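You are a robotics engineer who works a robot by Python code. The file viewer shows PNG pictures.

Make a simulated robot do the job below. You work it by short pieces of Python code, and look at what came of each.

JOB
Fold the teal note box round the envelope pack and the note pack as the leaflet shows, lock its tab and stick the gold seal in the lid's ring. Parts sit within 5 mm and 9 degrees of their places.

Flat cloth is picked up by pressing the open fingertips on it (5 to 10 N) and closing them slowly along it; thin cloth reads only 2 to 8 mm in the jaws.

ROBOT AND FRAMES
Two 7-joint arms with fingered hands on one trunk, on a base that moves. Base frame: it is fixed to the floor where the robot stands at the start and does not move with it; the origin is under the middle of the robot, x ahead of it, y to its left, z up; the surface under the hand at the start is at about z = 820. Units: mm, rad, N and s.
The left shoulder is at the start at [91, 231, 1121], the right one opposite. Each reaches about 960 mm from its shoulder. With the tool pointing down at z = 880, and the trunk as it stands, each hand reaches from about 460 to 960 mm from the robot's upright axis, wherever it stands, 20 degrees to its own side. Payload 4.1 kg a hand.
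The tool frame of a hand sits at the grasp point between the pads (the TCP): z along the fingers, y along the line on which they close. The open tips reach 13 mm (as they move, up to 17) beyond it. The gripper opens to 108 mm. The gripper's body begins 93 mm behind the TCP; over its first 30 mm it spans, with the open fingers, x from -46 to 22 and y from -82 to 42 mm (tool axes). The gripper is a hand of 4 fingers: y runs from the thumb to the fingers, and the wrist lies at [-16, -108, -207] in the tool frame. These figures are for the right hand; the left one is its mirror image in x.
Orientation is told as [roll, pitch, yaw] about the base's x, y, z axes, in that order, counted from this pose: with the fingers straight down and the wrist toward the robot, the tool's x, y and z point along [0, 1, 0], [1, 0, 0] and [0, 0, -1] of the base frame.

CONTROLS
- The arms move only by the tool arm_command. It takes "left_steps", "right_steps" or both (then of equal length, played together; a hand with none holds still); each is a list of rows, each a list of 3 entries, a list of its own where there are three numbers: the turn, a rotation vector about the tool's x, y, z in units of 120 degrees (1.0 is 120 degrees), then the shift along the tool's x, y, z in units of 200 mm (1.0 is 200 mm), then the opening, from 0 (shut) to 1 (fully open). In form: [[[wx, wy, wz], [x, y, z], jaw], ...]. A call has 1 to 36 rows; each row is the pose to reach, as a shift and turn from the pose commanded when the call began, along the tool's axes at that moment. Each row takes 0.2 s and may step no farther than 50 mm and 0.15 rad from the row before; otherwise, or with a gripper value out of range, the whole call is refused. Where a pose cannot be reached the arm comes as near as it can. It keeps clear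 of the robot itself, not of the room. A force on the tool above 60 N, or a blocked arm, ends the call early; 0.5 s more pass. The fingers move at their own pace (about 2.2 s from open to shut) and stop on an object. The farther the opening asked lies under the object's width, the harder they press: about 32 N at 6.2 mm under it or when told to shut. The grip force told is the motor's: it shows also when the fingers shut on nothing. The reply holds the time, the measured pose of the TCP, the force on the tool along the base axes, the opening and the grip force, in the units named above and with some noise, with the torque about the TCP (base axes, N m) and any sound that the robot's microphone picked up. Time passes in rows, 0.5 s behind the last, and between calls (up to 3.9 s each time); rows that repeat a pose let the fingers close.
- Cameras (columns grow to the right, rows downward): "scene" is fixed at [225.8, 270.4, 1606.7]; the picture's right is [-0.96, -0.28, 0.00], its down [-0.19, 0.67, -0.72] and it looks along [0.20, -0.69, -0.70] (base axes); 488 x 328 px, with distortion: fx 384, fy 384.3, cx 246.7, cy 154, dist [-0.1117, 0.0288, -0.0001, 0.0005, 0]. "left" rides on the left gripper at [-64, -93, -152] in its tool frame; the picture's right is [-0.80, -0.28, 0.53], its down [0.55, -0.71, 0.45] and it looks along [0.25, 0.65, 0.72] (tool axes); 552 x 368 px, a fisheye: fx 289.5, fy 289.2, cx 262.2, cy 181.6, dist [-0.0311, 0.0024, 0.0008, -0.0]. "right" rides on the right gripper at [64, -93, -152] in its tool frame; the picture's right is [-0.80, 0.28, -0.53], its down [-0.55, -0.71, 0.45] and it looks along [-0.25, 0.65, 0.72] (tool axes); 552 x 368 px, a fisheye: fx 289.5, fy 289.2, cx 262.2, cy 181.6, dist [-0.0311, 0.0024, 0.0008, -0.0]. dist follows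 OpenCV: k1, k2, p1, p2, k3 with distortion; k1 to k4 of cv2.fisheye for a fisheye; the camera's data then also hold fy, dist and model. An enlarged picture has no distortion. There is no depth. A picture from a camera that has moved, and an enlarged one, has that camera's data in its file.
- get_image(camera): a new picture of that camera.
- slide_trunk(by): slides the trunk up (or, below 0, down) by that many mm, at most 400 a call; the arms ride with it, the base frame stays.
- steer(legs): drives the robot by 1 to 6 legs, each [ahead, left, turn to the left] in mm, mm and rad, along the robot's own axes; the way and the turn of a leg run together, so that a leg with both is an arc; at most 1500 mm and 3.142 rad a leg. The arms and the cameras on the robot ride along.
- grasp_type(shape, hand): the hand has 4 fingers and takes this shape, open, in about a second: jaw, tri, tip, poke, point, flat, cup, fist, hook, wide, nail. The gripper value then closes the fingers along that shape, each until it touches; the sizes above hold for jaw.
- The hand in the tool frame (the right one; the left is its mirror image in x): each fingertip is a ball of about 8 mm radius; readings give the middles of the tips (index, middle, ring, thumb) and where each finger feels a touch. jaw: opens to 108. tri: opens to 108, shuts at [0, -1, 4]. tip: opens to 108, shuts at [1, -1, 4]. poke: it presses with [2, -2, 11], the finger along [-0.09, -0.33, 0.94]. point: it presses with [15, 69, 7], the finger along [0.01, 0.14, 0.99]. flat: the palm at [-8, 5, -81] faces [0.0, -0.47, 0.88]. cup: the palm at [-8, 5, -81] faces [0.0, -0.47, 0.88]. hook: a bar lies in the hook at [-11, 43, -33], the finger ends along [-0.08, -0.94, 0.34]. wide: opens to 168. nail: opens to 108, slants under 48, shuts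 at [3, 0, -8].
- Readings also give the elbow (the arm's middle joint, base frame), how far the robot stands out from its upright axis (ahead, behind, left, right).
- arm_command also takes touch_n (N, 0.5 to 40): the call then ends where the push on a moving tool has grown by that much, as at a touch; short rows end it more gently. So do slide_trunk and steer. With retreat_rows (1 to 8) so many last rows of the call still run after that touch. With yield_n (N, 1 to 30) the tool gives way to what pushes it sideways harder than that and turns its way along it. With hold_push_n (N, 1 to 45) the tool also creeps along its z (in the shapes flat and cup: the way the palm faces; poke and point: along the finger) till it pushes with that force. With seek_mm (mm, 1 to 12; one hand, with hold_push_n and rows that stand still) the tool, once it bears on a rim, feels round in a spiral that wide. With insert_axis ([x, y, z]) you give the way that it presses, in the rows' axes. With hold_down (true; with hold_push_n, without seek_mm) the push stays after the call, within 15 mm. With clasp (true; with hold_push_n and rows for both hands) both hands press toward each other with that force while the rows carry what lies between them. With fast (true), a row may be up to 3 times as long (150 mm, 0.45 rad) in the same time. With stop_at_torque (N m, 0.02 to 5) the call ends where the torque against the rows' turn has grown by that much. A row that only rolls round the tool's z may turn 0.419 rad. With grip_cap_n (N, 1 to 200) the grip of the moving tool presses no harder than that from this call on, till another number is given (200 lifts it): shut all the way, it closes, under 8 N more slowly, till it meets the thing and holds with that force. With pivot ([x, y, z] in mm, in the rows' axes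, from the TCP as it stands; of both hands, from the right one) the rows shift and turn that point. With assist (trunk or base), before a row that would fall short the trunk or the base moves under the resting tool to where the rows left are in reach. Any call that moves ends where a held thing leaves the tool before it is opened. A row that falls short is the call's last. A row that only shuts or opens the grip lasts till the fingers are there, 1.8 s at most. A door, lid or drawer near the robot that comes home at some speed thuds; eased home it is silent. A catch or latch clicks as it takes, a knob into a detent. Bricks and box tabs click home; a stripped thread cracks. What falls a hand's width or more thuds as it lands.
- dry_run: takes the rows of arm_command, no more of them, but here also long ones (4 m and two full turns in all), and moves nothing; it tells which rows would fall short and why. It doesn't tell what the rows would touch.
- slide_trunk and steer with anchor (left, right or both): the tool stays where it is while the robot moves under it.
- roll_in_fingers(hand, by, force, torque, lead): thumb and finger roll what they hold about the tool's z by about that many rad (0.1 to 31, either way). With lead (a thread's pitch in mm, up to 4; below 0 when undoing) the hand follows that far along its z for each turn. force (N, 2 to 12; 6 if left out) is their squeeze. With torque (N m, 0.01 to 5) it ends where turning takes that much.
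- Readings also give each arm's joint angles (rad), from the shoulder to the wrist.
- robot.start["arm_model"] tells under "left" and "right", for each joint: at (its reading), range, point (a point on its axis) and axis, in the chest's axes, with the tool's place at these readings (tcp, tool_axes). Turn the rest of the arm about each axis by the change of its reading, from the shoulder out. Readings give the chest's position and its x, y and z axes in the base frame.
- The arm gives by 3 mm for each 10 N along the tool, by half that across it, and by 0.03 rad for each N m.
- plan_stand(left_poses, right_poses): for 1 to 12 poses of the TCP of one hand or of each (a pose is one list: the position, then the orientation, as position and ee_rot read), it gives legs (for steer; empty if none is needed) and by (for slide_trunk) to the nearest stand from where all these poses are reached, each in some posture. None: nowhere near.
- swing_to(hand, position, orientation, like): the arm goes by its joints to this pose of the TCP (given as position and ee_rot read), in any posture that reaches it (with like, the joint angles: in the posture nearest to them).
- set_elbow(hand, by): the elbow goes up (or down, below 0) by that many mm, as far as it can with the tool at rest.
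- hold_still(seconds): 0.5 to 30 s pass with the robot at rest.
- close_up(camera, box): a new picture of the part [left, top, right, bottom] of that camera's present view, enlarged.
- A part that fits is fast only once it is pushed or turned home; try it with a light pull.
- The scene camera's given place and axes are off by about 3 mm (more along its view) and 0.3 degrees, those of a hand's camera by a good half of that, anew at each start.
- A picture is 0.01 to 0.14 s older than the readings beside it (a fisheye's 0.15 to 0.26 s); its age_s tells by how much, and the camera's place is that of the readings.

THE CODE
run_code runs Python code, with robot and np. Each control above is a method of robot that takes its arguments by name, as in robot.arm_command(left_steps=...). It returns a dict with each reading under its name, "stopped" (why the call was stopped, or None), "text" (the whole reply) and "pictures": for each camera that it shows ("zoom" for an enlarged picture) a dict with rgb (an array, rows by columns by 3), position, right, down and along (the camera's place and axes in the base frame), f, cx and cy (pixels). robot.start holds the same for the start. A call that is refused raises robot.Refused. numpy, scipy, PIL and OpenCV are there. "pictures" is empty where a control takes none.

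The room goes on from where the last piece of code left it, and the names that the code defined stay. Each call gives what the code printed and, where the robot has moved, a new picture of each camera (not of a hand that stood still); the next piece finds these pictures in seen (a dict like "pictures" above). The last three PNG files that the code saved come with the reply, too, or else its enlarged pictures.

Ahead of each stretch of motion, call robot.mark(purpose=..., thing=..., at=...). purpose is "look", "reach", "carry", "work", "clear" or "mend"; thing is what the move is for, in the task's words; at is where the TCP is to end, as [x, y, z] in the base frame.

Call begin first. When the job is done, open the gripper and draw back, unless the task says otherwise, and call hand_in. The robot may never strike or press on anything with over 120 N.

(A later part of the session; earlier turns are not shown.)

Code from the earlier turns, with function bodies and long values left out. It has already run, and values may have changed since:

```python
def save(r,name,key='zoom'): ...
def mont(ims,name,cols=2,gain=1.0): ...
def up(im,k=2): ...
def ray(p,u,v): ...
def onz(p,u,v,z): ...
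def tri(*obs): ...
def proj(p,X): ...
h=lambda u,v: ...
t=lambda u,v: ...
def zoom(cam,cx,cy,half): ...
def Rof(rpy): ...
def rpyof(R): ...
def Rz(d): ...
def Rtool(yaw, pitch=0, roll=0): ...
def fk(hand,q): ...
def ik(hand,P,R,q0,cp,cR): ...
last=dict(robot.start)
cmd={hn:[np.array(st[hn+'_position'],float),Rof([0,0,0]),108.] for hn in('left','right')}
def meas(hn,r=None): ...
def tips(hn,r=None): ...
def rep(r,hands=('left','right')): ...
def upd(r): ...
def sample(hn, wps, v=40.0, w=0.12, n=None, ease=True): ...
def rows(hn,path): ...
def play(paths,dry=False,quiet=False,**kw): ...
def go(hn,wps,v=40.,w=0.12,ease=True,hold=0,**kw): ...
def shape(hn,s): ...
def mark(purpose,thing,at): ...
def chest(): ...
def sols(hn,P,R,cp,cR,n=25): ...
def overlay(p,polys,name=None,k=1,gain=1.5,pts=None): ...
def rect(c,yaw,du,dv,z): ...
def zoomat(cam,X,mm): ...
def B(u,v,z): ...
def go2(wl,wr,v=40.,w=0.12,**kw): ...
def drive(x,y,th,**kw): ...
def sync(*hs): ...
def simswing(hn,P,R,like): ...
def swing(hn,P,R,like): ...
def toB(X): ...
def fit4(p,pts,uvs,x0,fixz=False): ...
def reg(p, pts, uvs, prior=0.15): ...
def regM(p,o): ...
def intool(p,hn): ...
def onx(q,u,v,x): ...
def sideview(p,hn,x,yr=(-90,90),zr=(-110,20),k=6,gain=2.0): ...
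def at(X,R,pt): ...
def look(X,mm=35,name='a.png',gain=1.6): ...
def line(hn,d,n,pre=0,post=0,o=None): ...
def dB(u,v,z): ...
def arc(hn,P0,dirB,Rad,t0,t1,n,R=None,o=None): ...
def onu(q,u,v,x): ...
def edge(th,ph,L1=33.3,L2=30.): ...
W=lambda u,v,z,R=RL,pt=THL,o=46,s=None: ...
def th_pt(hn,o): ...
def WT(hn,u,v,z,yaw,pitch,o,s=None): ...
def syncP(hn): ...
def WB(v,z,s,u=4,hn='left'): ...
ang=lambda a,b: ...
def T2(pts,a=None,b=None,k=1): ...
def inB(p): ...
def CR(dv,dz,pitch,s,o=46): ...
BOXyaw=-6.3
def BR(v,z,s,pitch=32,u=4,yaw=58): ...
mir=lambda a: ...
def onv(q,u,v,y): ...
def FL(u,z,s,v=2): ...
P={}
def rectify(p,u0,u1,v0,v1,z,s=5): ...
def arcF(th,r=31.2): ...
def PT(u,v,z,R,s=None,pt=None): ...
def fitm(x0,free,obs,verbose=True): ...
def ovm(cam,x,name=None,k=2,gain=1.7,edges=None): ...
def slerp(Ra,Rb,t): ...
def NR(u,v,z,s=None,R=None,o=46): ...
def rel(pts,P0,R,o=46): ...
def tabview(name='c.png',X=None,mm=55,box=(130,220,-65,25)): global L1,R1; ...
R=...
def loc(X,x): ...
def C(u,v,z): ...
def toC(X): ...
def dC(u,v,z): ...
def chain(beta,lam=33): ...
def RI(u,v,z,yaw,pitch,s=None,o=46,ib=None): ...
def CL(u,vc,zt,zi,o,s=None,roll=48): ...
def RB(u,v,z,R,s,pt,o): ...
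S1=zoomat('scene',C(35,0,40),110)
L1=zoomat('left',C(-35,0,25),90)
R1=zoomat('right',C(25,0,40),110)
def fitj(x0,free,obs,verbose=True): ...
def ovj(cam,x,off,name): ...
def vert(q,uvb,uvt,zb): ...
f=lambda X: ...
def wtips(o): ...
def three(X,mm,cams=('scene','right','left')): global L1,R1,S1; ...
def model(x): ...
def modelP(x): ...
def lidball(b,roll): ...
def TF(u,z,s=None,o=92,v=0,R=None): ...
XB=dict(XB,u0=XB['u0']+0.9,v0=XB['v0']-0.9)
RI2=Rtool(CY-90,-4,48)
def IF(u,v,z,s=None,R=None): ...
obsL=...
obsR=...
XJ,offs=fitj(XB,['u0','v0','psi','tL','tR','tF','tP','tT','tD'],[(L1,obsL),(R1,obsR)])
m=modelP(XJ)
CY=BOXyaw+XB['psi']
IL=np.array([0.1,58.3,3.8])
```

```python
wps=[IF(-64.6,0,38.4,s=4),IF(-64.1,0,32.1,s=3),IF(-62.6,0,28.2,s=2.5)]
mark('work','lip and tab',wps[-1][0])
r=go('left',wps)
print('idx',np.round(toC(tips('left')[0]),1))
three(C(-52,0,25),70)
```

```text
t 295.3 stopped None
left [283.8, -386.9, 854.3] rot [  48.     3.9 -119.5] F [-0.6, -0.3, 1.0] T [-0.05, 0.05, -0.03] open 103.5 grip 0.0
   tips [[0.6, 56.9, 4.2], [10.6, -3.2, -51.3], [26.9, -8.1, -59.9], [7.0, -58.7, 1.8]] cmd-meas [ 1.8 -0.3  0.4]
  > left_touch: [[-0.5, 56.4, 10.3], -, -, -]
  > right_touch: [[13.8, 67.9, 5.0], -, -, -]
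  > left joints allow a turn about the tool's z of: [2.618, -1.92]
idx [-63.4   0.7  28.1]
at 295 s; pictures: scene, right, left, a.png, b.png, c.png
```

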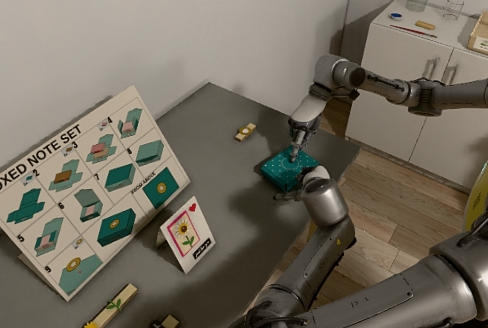

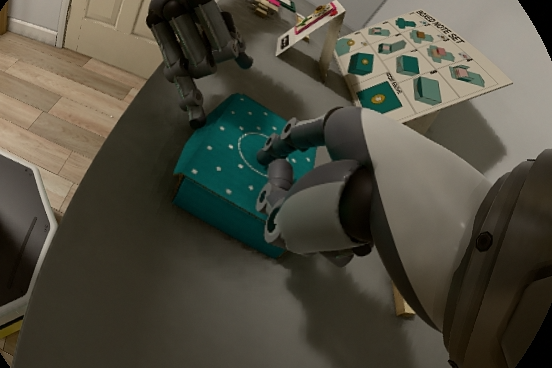

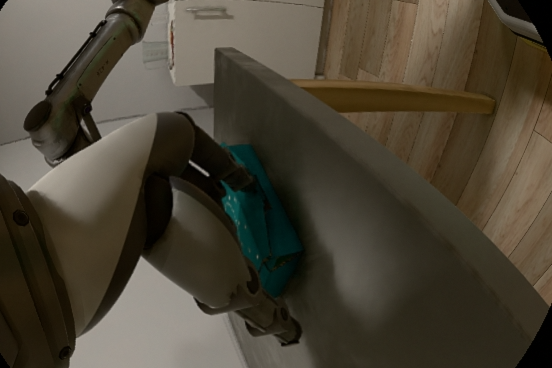

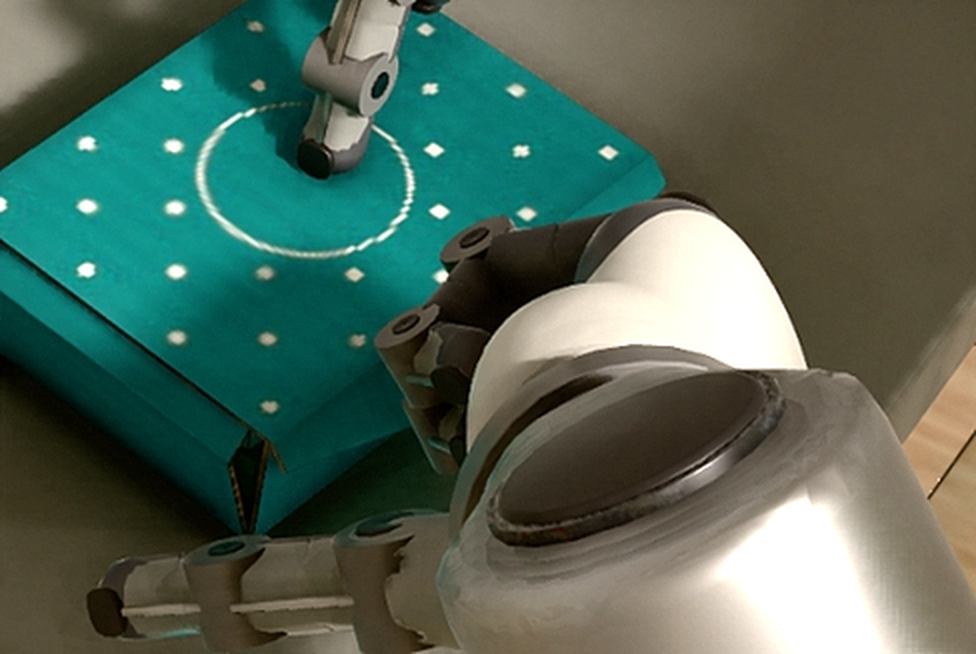

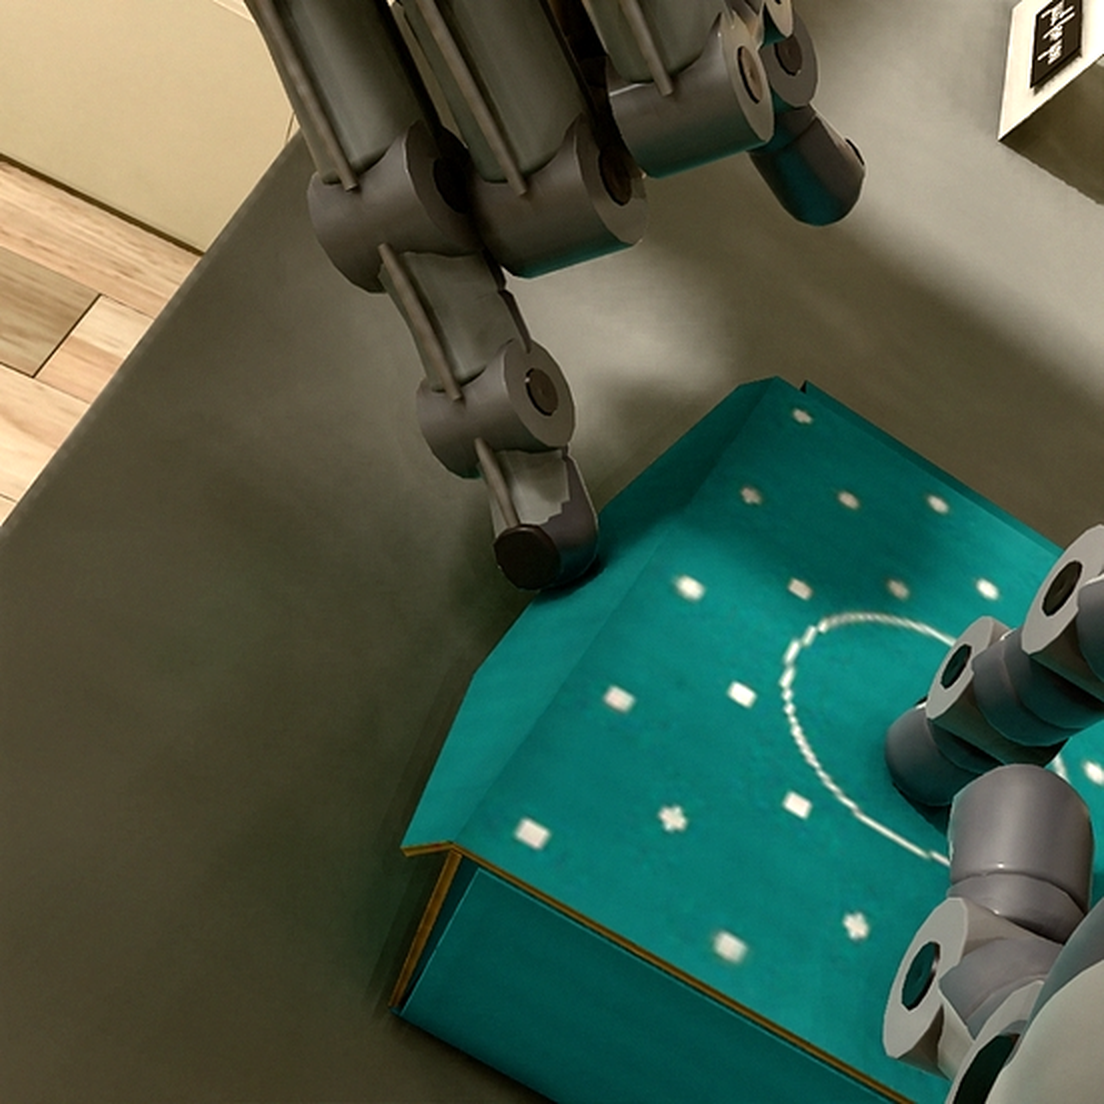

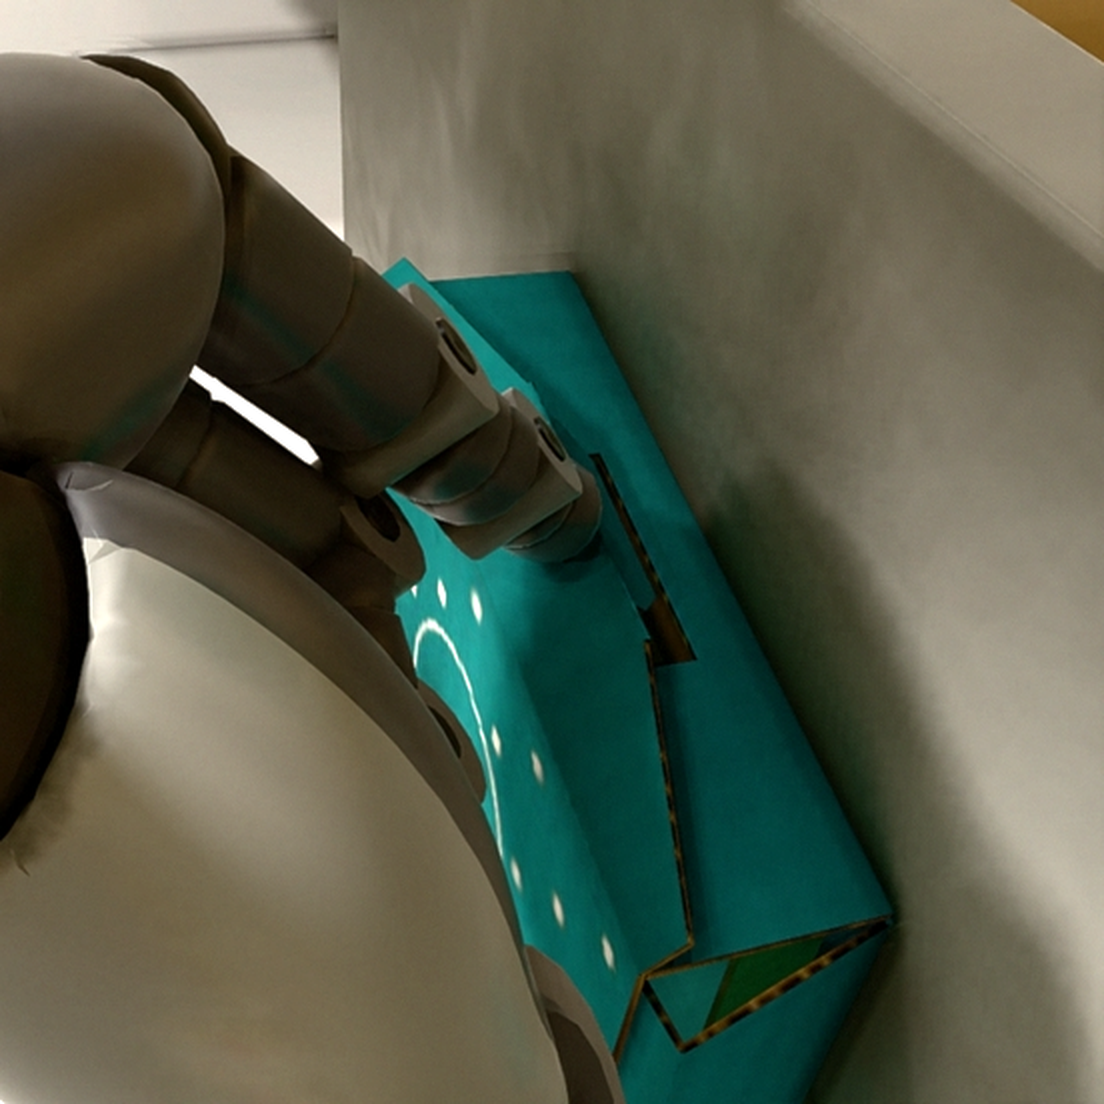

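```python
obsL={'baseFR':(570,271),'baseFL':(892,918),'lipR':(403,258),'lipL':(691,943),'lipCL':(648,642),'lidL':(643,976),'wallLF':(682,1050)}
obsR={'lipR':(403,851),'lidR':(455,846),'baseFR':(392,1007),'lipL':(741,385),'lidL':(777,377),'frontR':(454,852),'wallRF':(478,868),'lipCR':(472,676)}
XJ,offs=fitj(XB,['u0','v0','psi','tL','tR','tF','tP','tD'],[(L1,obsL),(R1,obsR)])
tp=np.array(last['left']['touch'][0]) if 'touch' in last['left'] else None
print(last['left'].keys() if isinstance(last['left'],dict) else type(last['left']))
P,R=meas('left')[:2]
print('touch C',np.round(toC(P+R@np.array([-0.5,56.4,10.3])),1),'ball',np.round(toC(P+R@np.array([0.6,56.9,4.2])),1))
for cam in (R1,L1):
    print(np.round(np.array(proj(cam,P+R@np.array([0.6,56.9,4.2])))*2),np.round(np.array(proj(cam,P+R@np.array([-0.5,56.4,10.3])))*2))
```

```text
{'u0': -2.4, 'v0': -10.8, 'psi': -24.7, 'tL': 75.3, 'tR': 90.1, 'tF': 85.5, 'tP': 50.6, 'tD': 88.6} offs [ 1.1 -0.2  0.8 -1.1  0.2  0.7] rms 0.35 max 0.9
Traceback (most recent call last):
  File "code184", line 4, in <module>
    tp=np.array(last['left']['touch'][0]) if 'touch' in last['left'] else None
                                                        ~~~~^^^^^^^^
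KeyError: 'left'
at 295 s; pictures: none, as the robot has not moved
```

```python
mm=meas('left'); print(type(mm),len(mm))
P,R=mm[0],mm[1]
print('touch C',np.round(toC(P+R@np.array([-0.5,56.4,10.3])),1),'ball',np.round(toC(P+R@np.array([0.6,56.9,4.2])),1))
for cam in (R1,L1):
    print(np.round(np.array(proj(cam,P+R@np.array([0.6,56.9,4.2])))*2),np.round(np.array(proj(cam,P+R@np.array([-0.5,56.4,10.3])))*2))
m=modelP(XJ)
for k in ['lidC','lidL','lidR','lipCL','lipCR','tabL','tabR','slot1','slot2','slot3','slot4','frontL']:
    print(k,np.round(toC(B(*m[k])),1))
```

```text
<class 'tuple'> 2
touch C [-59.6   1.6  23.2] ball [-63.4   0.7  28.1]
[[554. 549.]] [[568. 583.]]
[[550. 496.]] [[584. 514.]]
lidC [-3.4 -0.5 35.1]
lidL [-49.7  61.8  35.2]
lidR [-50.  -62.6  35.2]
lipCL [-61.   23.1  21.7]
lipCR [-61.  -23.9  21.7]
tabL [-54.8  12.6  15.4]
tabR [-54.9 -13.4  15.4]
slot1 [-48.   19.4  19.7]
slot2 [-48.1 -20.2  19.7]
slot3 [-47.4 -20.2  10.7]
slot4 [-47.3  19.4  10.7]
frontL [-49.1  61.8  34.5]
at 295 s; pictures: none, as the robot has not moved
```

```python
wps=[IF(-60.0,0,26.4,s=2),IF(-57.6,0,24.2,s=2),IF(-55.0,0,22.8,s=1.5)]
mark('work','tab into slot',wps[-1][0])
r=go('left',wps,touch_n=9)
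print(r['text'][-900:])
print('idx',np.round(toC(tips('left')[0]),1))
three(C(-52,0,25),70)
```

```text
t 297.0 stopped None
left [291.7, -390.5, 850.0] rot [  48.     3.9 -119.8] F [-1.8, 3.1, 1.9] T [-0.02, 0.05, -0.24] open 103.5 grip 0.0
   tips [[0.5, 58.6, 3.3], [10.6, -3.2, -51.3], [26.9, -8.1, -59.9], [7.0, -58.7, 1.8]] cmd-meas [ 0.4 -0.6 -0.7]
  > left_touch: [[4.0, 63.9, 9.0], -, -, -]
  > right_touch: [[13.7, 69.7, 4.9], -, -, -]
  > left joints allow a turn about the tool's z of: [2.618, -1.92]
  > heard: click
joint angles: [0.888, 0.998, -1.489, 2.332, 0.099, -0.677, -0.04]
left_elbow: [247.1, 100.8, 1050.2]
right_position: [284.3, -544.5, 852.2]
right_ee_rot: [0.092, -0.105, 1.028]
right_ft_force: [0.2, 1.3, 12.3]
right_torque: [0.77, -0.29, 0.0]
right_opening: 103.8
right_grip_force: 0.0
right_shape: point
right_fingertips: [[15.1, 67.3, 0.3], [-11.3, -6.5, -60.8], [-26.9, -10.9, -68.0], [11.4, 34.4, -29.0]]
right_touch: [[13.7, 69.7, 4.9], -, -, -]
right_joint angles: [0.588, 0.646, -0.497, 2.025, 1.309, -1.372, -0.295]
right_elbow: [-51.9, -793.8, 925.6]
left joints allow a turn about the tool's z of: [2.618, -1.92]
trunk travel left (down, up): [-669.0, 271.0]
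robot x, y, heading: [-218.3, -285.7, -0.297]
stands out: [618.0, 289.0, 582.0, 515.0]
chest position: [-214.8, -286.1, 1162.4]
chest axes: [[0.9547, -0.2976, -0.0019], [0.2976, 0.9547, -0.0007], [0.0021, 0.0001, 1.0]]
heard: click
idx [-55.7  -0.1  24.2]
at 297 s; pictures: scene, right, left, a.png, b.png, c.png
```

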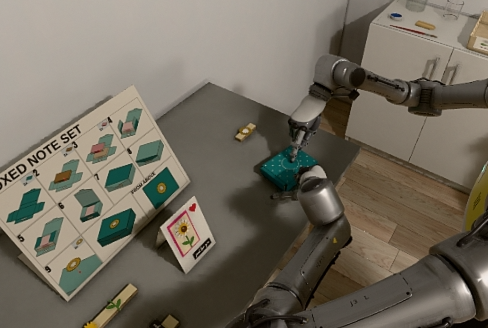

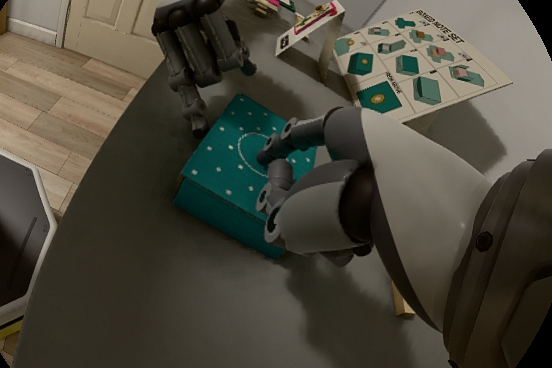

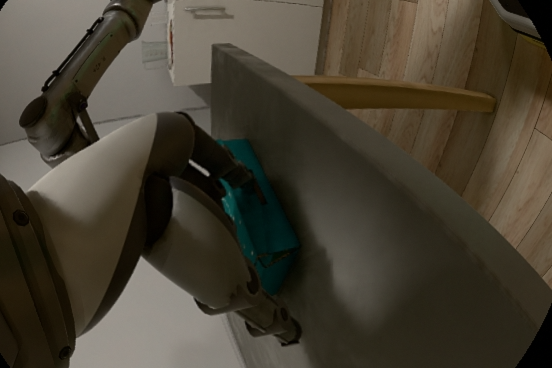

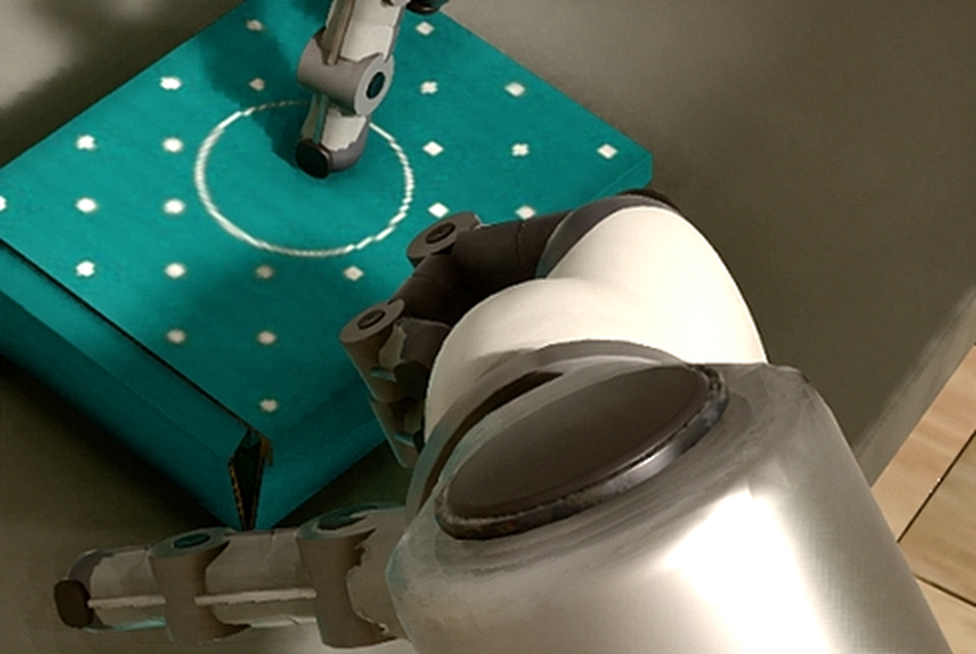

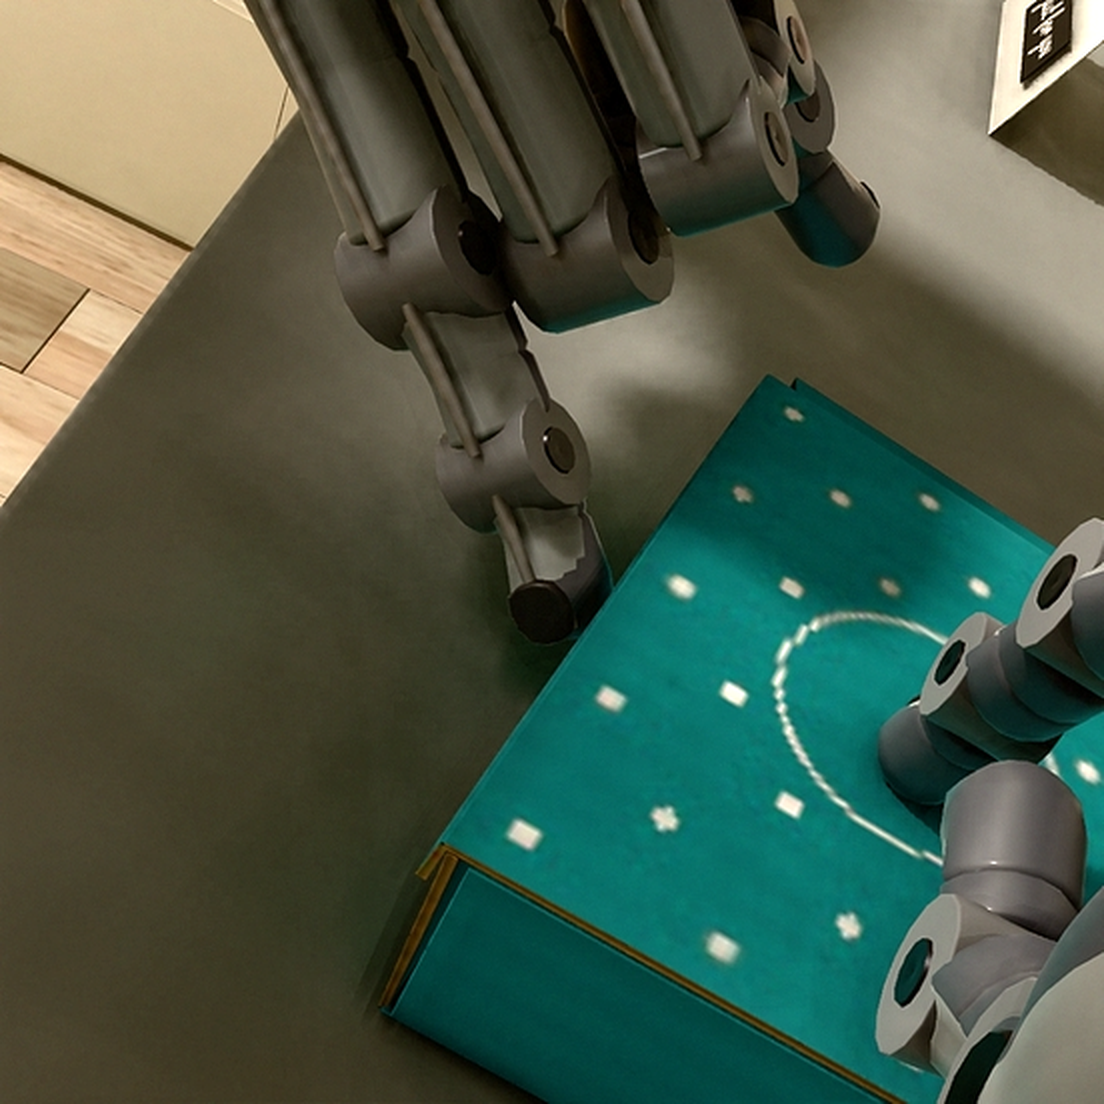

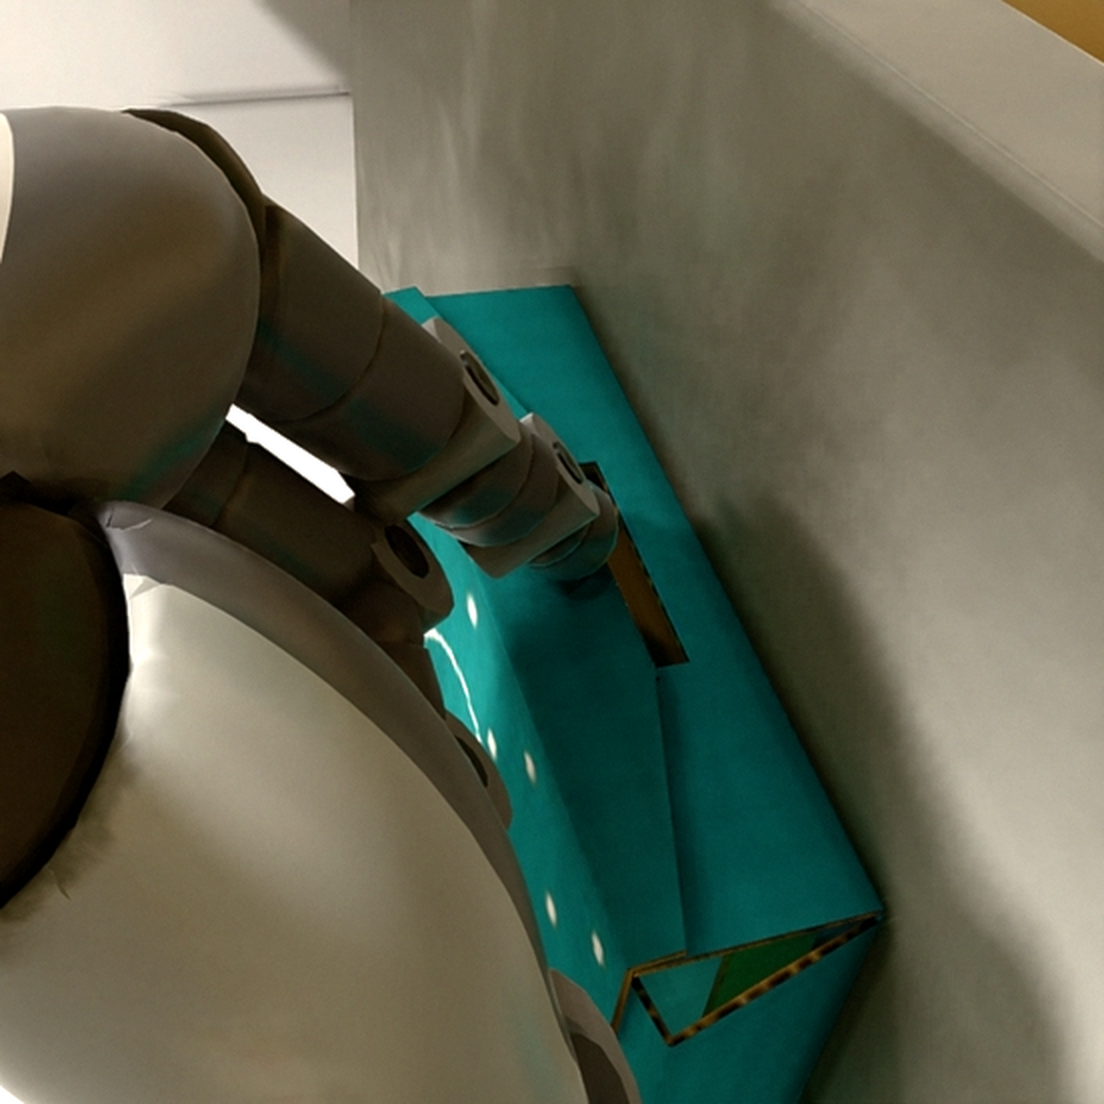

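```python
syncP('left')
TL=np.array([7.0,-58.7,1.8])
RW=Rtool(CY-111,5,50)
def TF(u,v,z,s=None,R=None):
    R=RW if R is None else R
    P=at(C(u,v,z),R,TL)
    return (P,R,104) if s is None else (P,R,104,s)
for q in [(-30,88,26),(-30,72,25)]:
    w=TF(*q); print(np.round(toC(w[0]),1),'idx',np.round(toC(w[0]+w[1]@IL),1),'wrist',np.round(toC(w[0]+w[1]@np.array([16,-108,-207])),1))
print([np.round(toC(t),1) for t in tips('left')])
wps=[IF(-63,0,24.5,s=4),TF(-42,103,32,s=10,R=slerp(RI2,RW,0.55)),TF(-30,84,26,s=8),TF(-30,72.5,25,s=2.5)]
for w in wps: print('th',np.round(toC(w[0]+w[1]@TL),1),'idx',np.round(toC(w[0]+w[1]@IL),1))
go('left',wps,dry=True)
```

```text
[-56.6  35.2  26.9] idx [-74.7 -20.3  29.7] wrist [-151.9  200.6  162.3]
[-56.6  19.2  25.9] idx [-74.7 -36.3  28.7] wrist [-151.9  184.6  161.3]
[array([-55.7,  -0.1,  24.2]), array([-90.6,  58. ,  72.3]), array([-86.2,  61.7,  90.5]), array([-54.6, 116.6,  38. ])]
th [-61.9 116.3  39.1] idx [-63.    0.   24.5]
th [-42. 103.  32.] idx [-67.4 -11.3  27.6]
th [-30.  84.  26.] idx [-74.7 -24.3  29.7]
th [-30.   72.5  25. ] idx [-74.7 -35.8  28.7]
every row is in reach
left fingertips at the last pose, as now bent (base frame): [[229.0, -464.0, 847.0], [259.0, -395.0, 885.0], [266.0, -395.0, 903.0], [324.0, -393.0, 844.0]]
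at 297 s; pictures: scene
```

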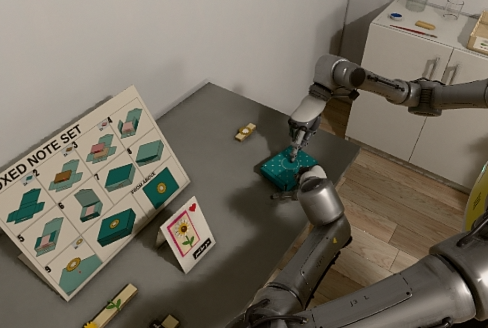

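```python
mark('work','left side wall',wps[-1][0])
r=go('left',wps)
print('th',np.round(toC(tips('left')[3]),1))
three(C(-35,30,22),80)
```

```text
t 299.5 stopped None
left [273.0, -424.5, 844.4] rot [  49.8   -5.1 -141.3] F [-0.5, 0.2, 0.0] T [0.01, -0.01, -0.01] open 103.4 grip 0.0
   tips [[-0.6, 56.7, 5.1], [10.6, -3.2, -51.3], [26.9, -8.1, -59.9], [7.0, -60.0, 2.3]] cmd-meas [ 1.5 -0.6  1.5]
  > right_touch: [[12.3, 70.4, 5.8], -, -, -]
  > left joints allow a turn about the tool's z of: [4.014, -1.92]
th [-31.3  73.5  22.9]
at 300 s; pictures: scene, right, left, a.png, b.png, c.png
```

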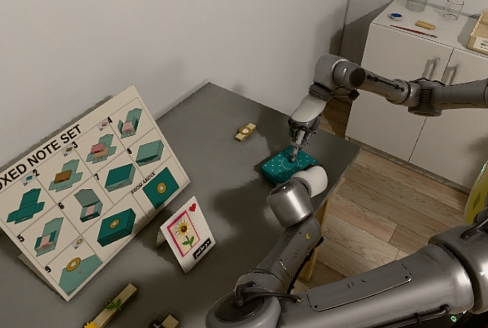

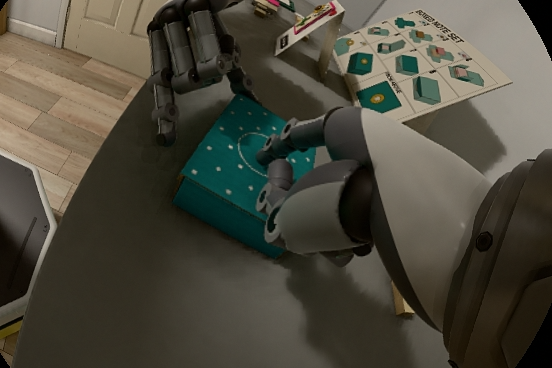

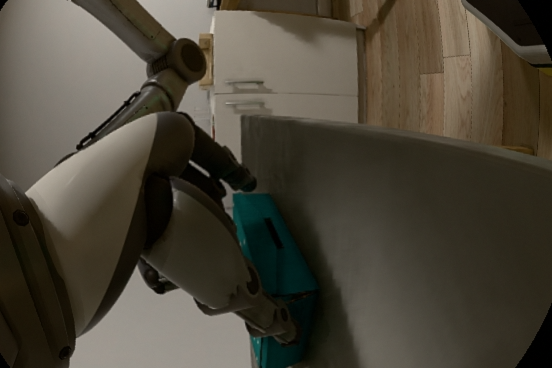

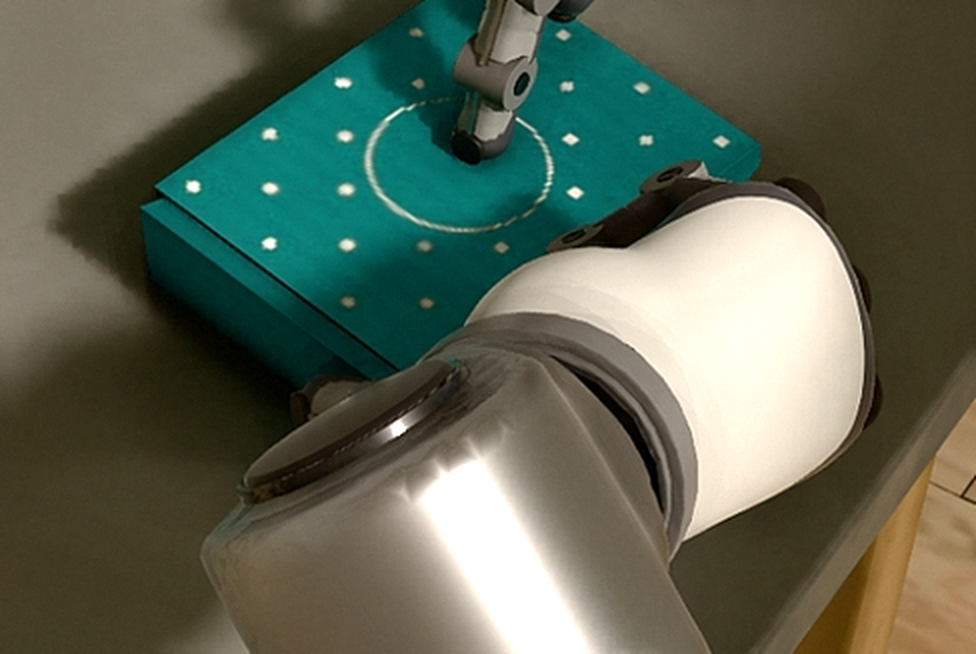

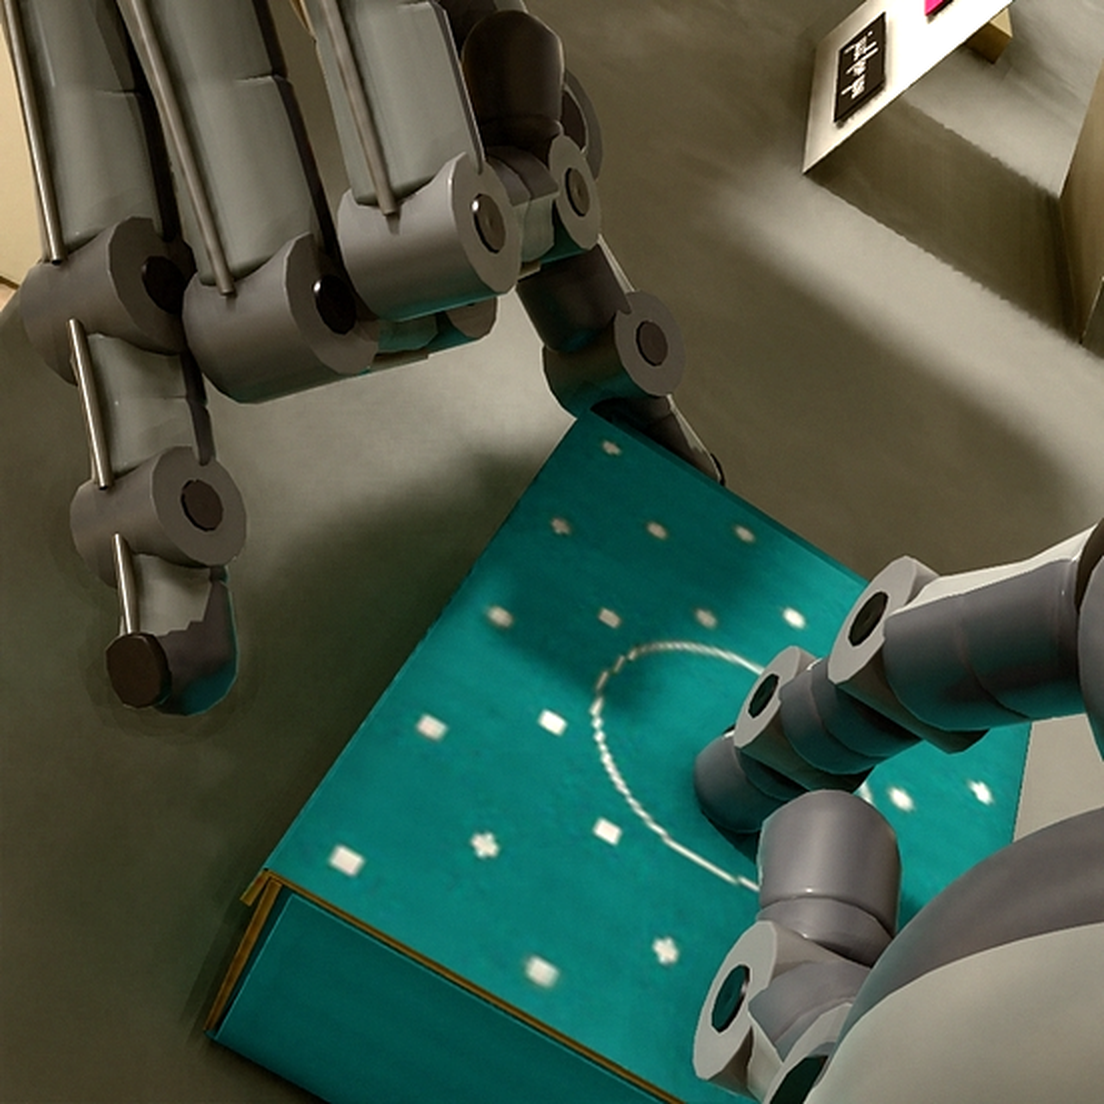

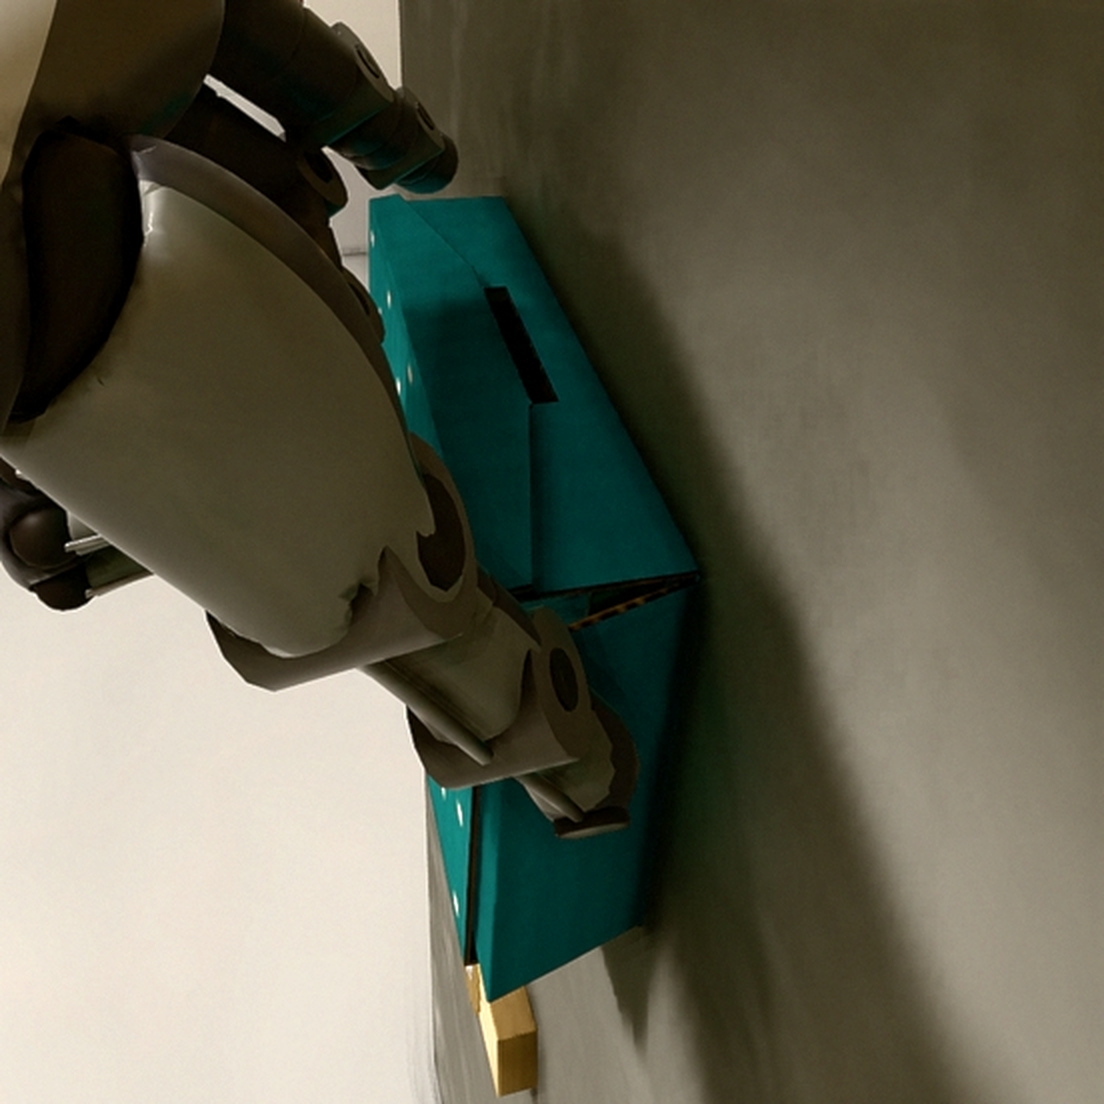

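```python
obsL={'wallLB':(490,1000),'baseBL':(645,927),'baseFL':(697,574),'baseFR':(503,197),'lidR':(370,199),'backL':(468,963),'lipR':(402,196),'lipL':(532,584)}
obsS={'wallLB':(142,207),'baseBL':(148,275),'backL':(155,186),'lidR':(759,143)}
obsR={'lipR':(246,900),'lidR':(266,870),'baseFR':(207,1033),'lidL':(586,410),'frontR':(276,880),'wallRF':(291,896)}
XJ,offs=fitj(XB,['u0','v0','psi','tL','tR','tF','tP','tD','tB'],[(L1,obsL),(R1,obsR),(S1,obsS)])
```

```text
{'u0': -1.7, 'v0': -11.1, 'psi': -24.6, 'tL': 79.6, 'tR': 89.3, 'tF': 87.3, 'tP': 86.2, 'tD': 89.2, 'tB': 90.9} offs [-1.1 -2.2  2.1 -2.3  1.5 -0.2  3.4  0.7 -1.8] rms 0.48 max 1.1
at 300 s; pictures: none, as the robot has not moved
```

```python
wps=[TF(-30,66.8,25.5,s=2)]
mark('work','left side wall',wps[-1][0])
r=go('left',wps,touch_n=5)
print('th',np.round(toC(tips('left')[3]),1))
three(C(-35,30,22),80)
```

```text
t 300.8 stopped None
left [270.2, -430.5, 845.3] rot [  49.8   -5.1 -141.2] F [0.0, 1.9, 0.5] T [-0.04, 0.05, 0.07] open 105.9 grip 0.0
   tips [[-0.1, 56.8, 3.7], [10.6, -3.2, -51.3], [26.9, -8.1, -59.9], [7.3, -62.1, 2.2]] cmd-meas [1.4 0.5 1.1]
  > left_touch: [-, -, -, [7.7, -52.9, 0.5]]
  > right_touch: [[13.1, 68.7, 5.0], -, -, -]
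  > left joints allow a turn about the tool's z of: [4.014, -1.92]
th [-29.9  68.9  23.9]
at 301 s; pictures: scene, left, a.png, b.png, c.png
```

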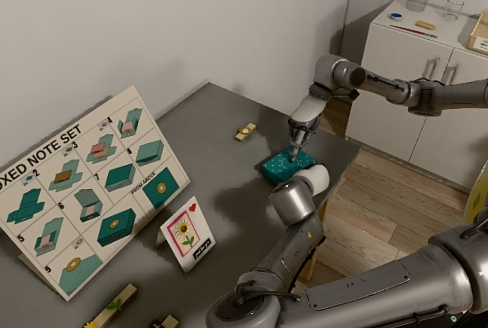

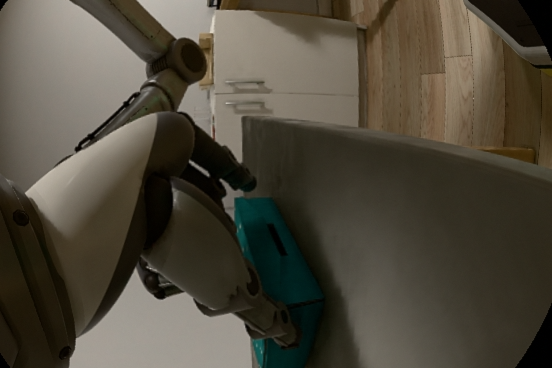

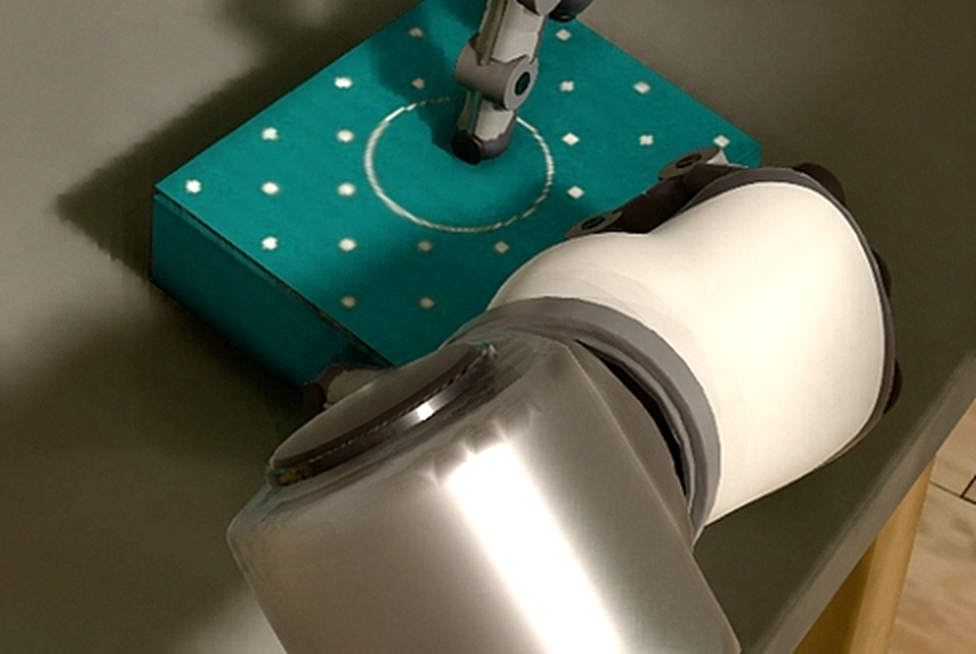

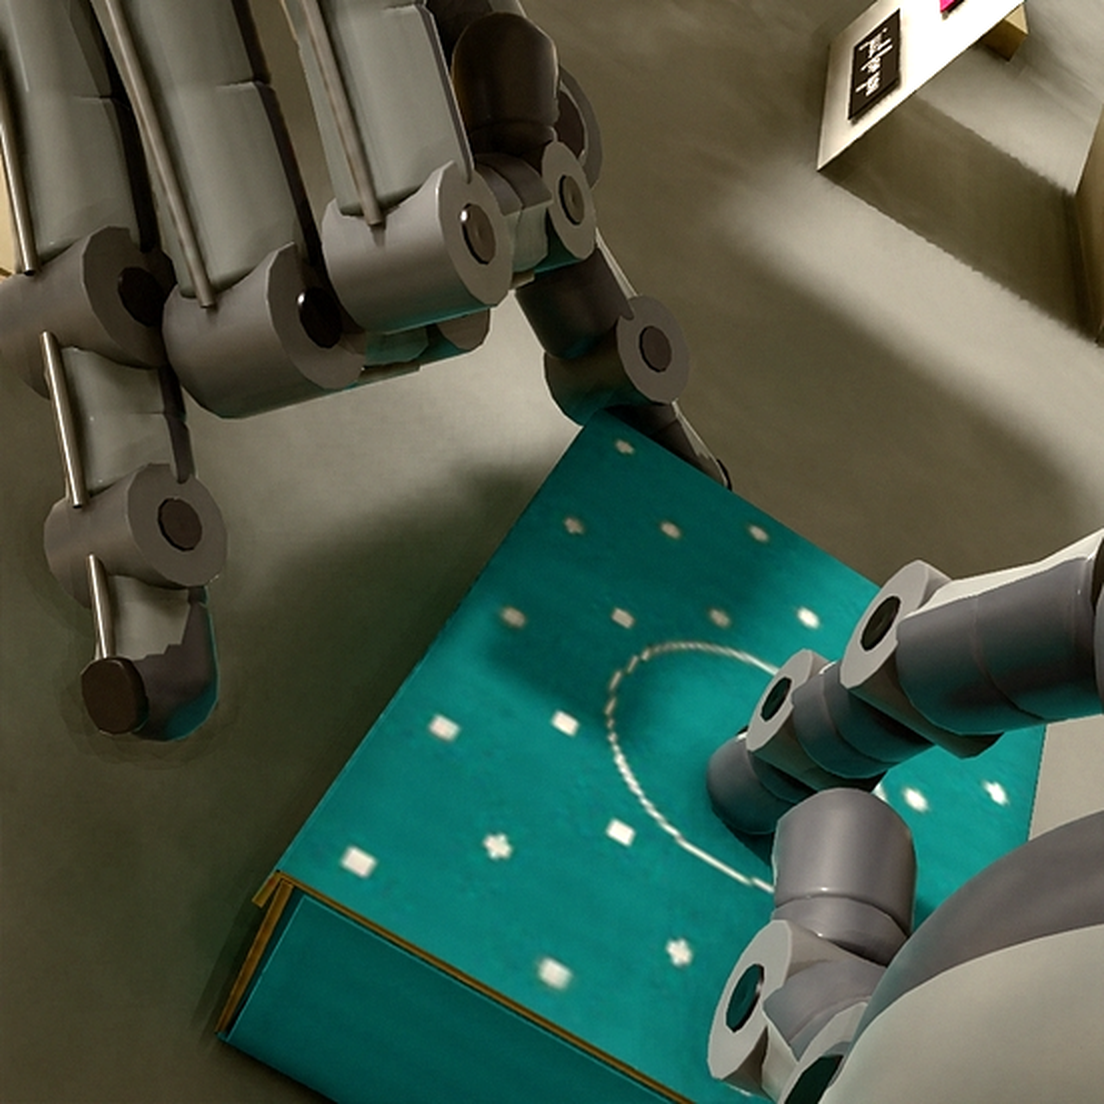

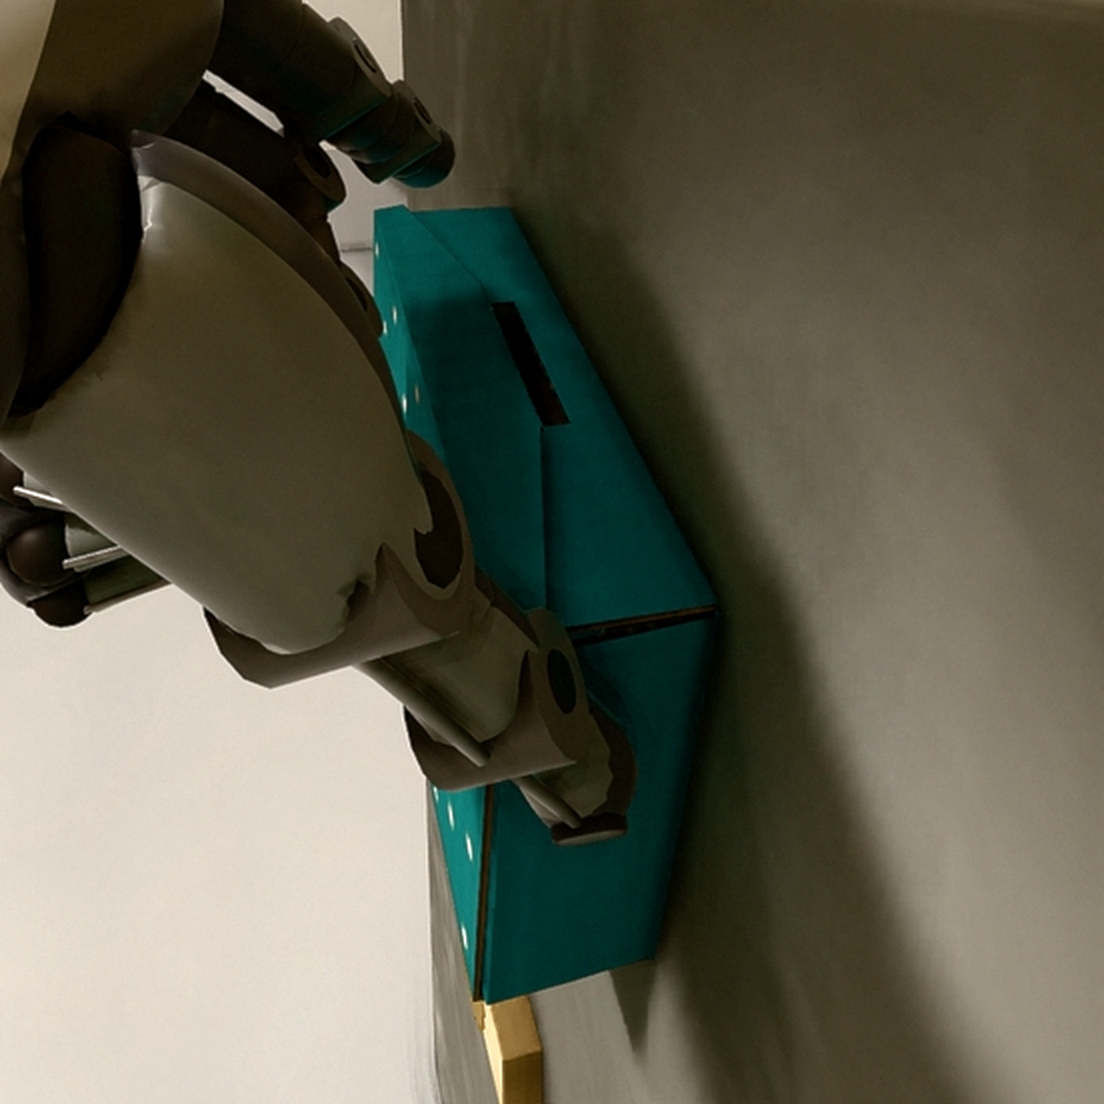

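```python
SEAL=B(171,-115,11)
three(SEAL,45)
```

```text
at 301 s; pictures: a.png, b.png, c.png
```

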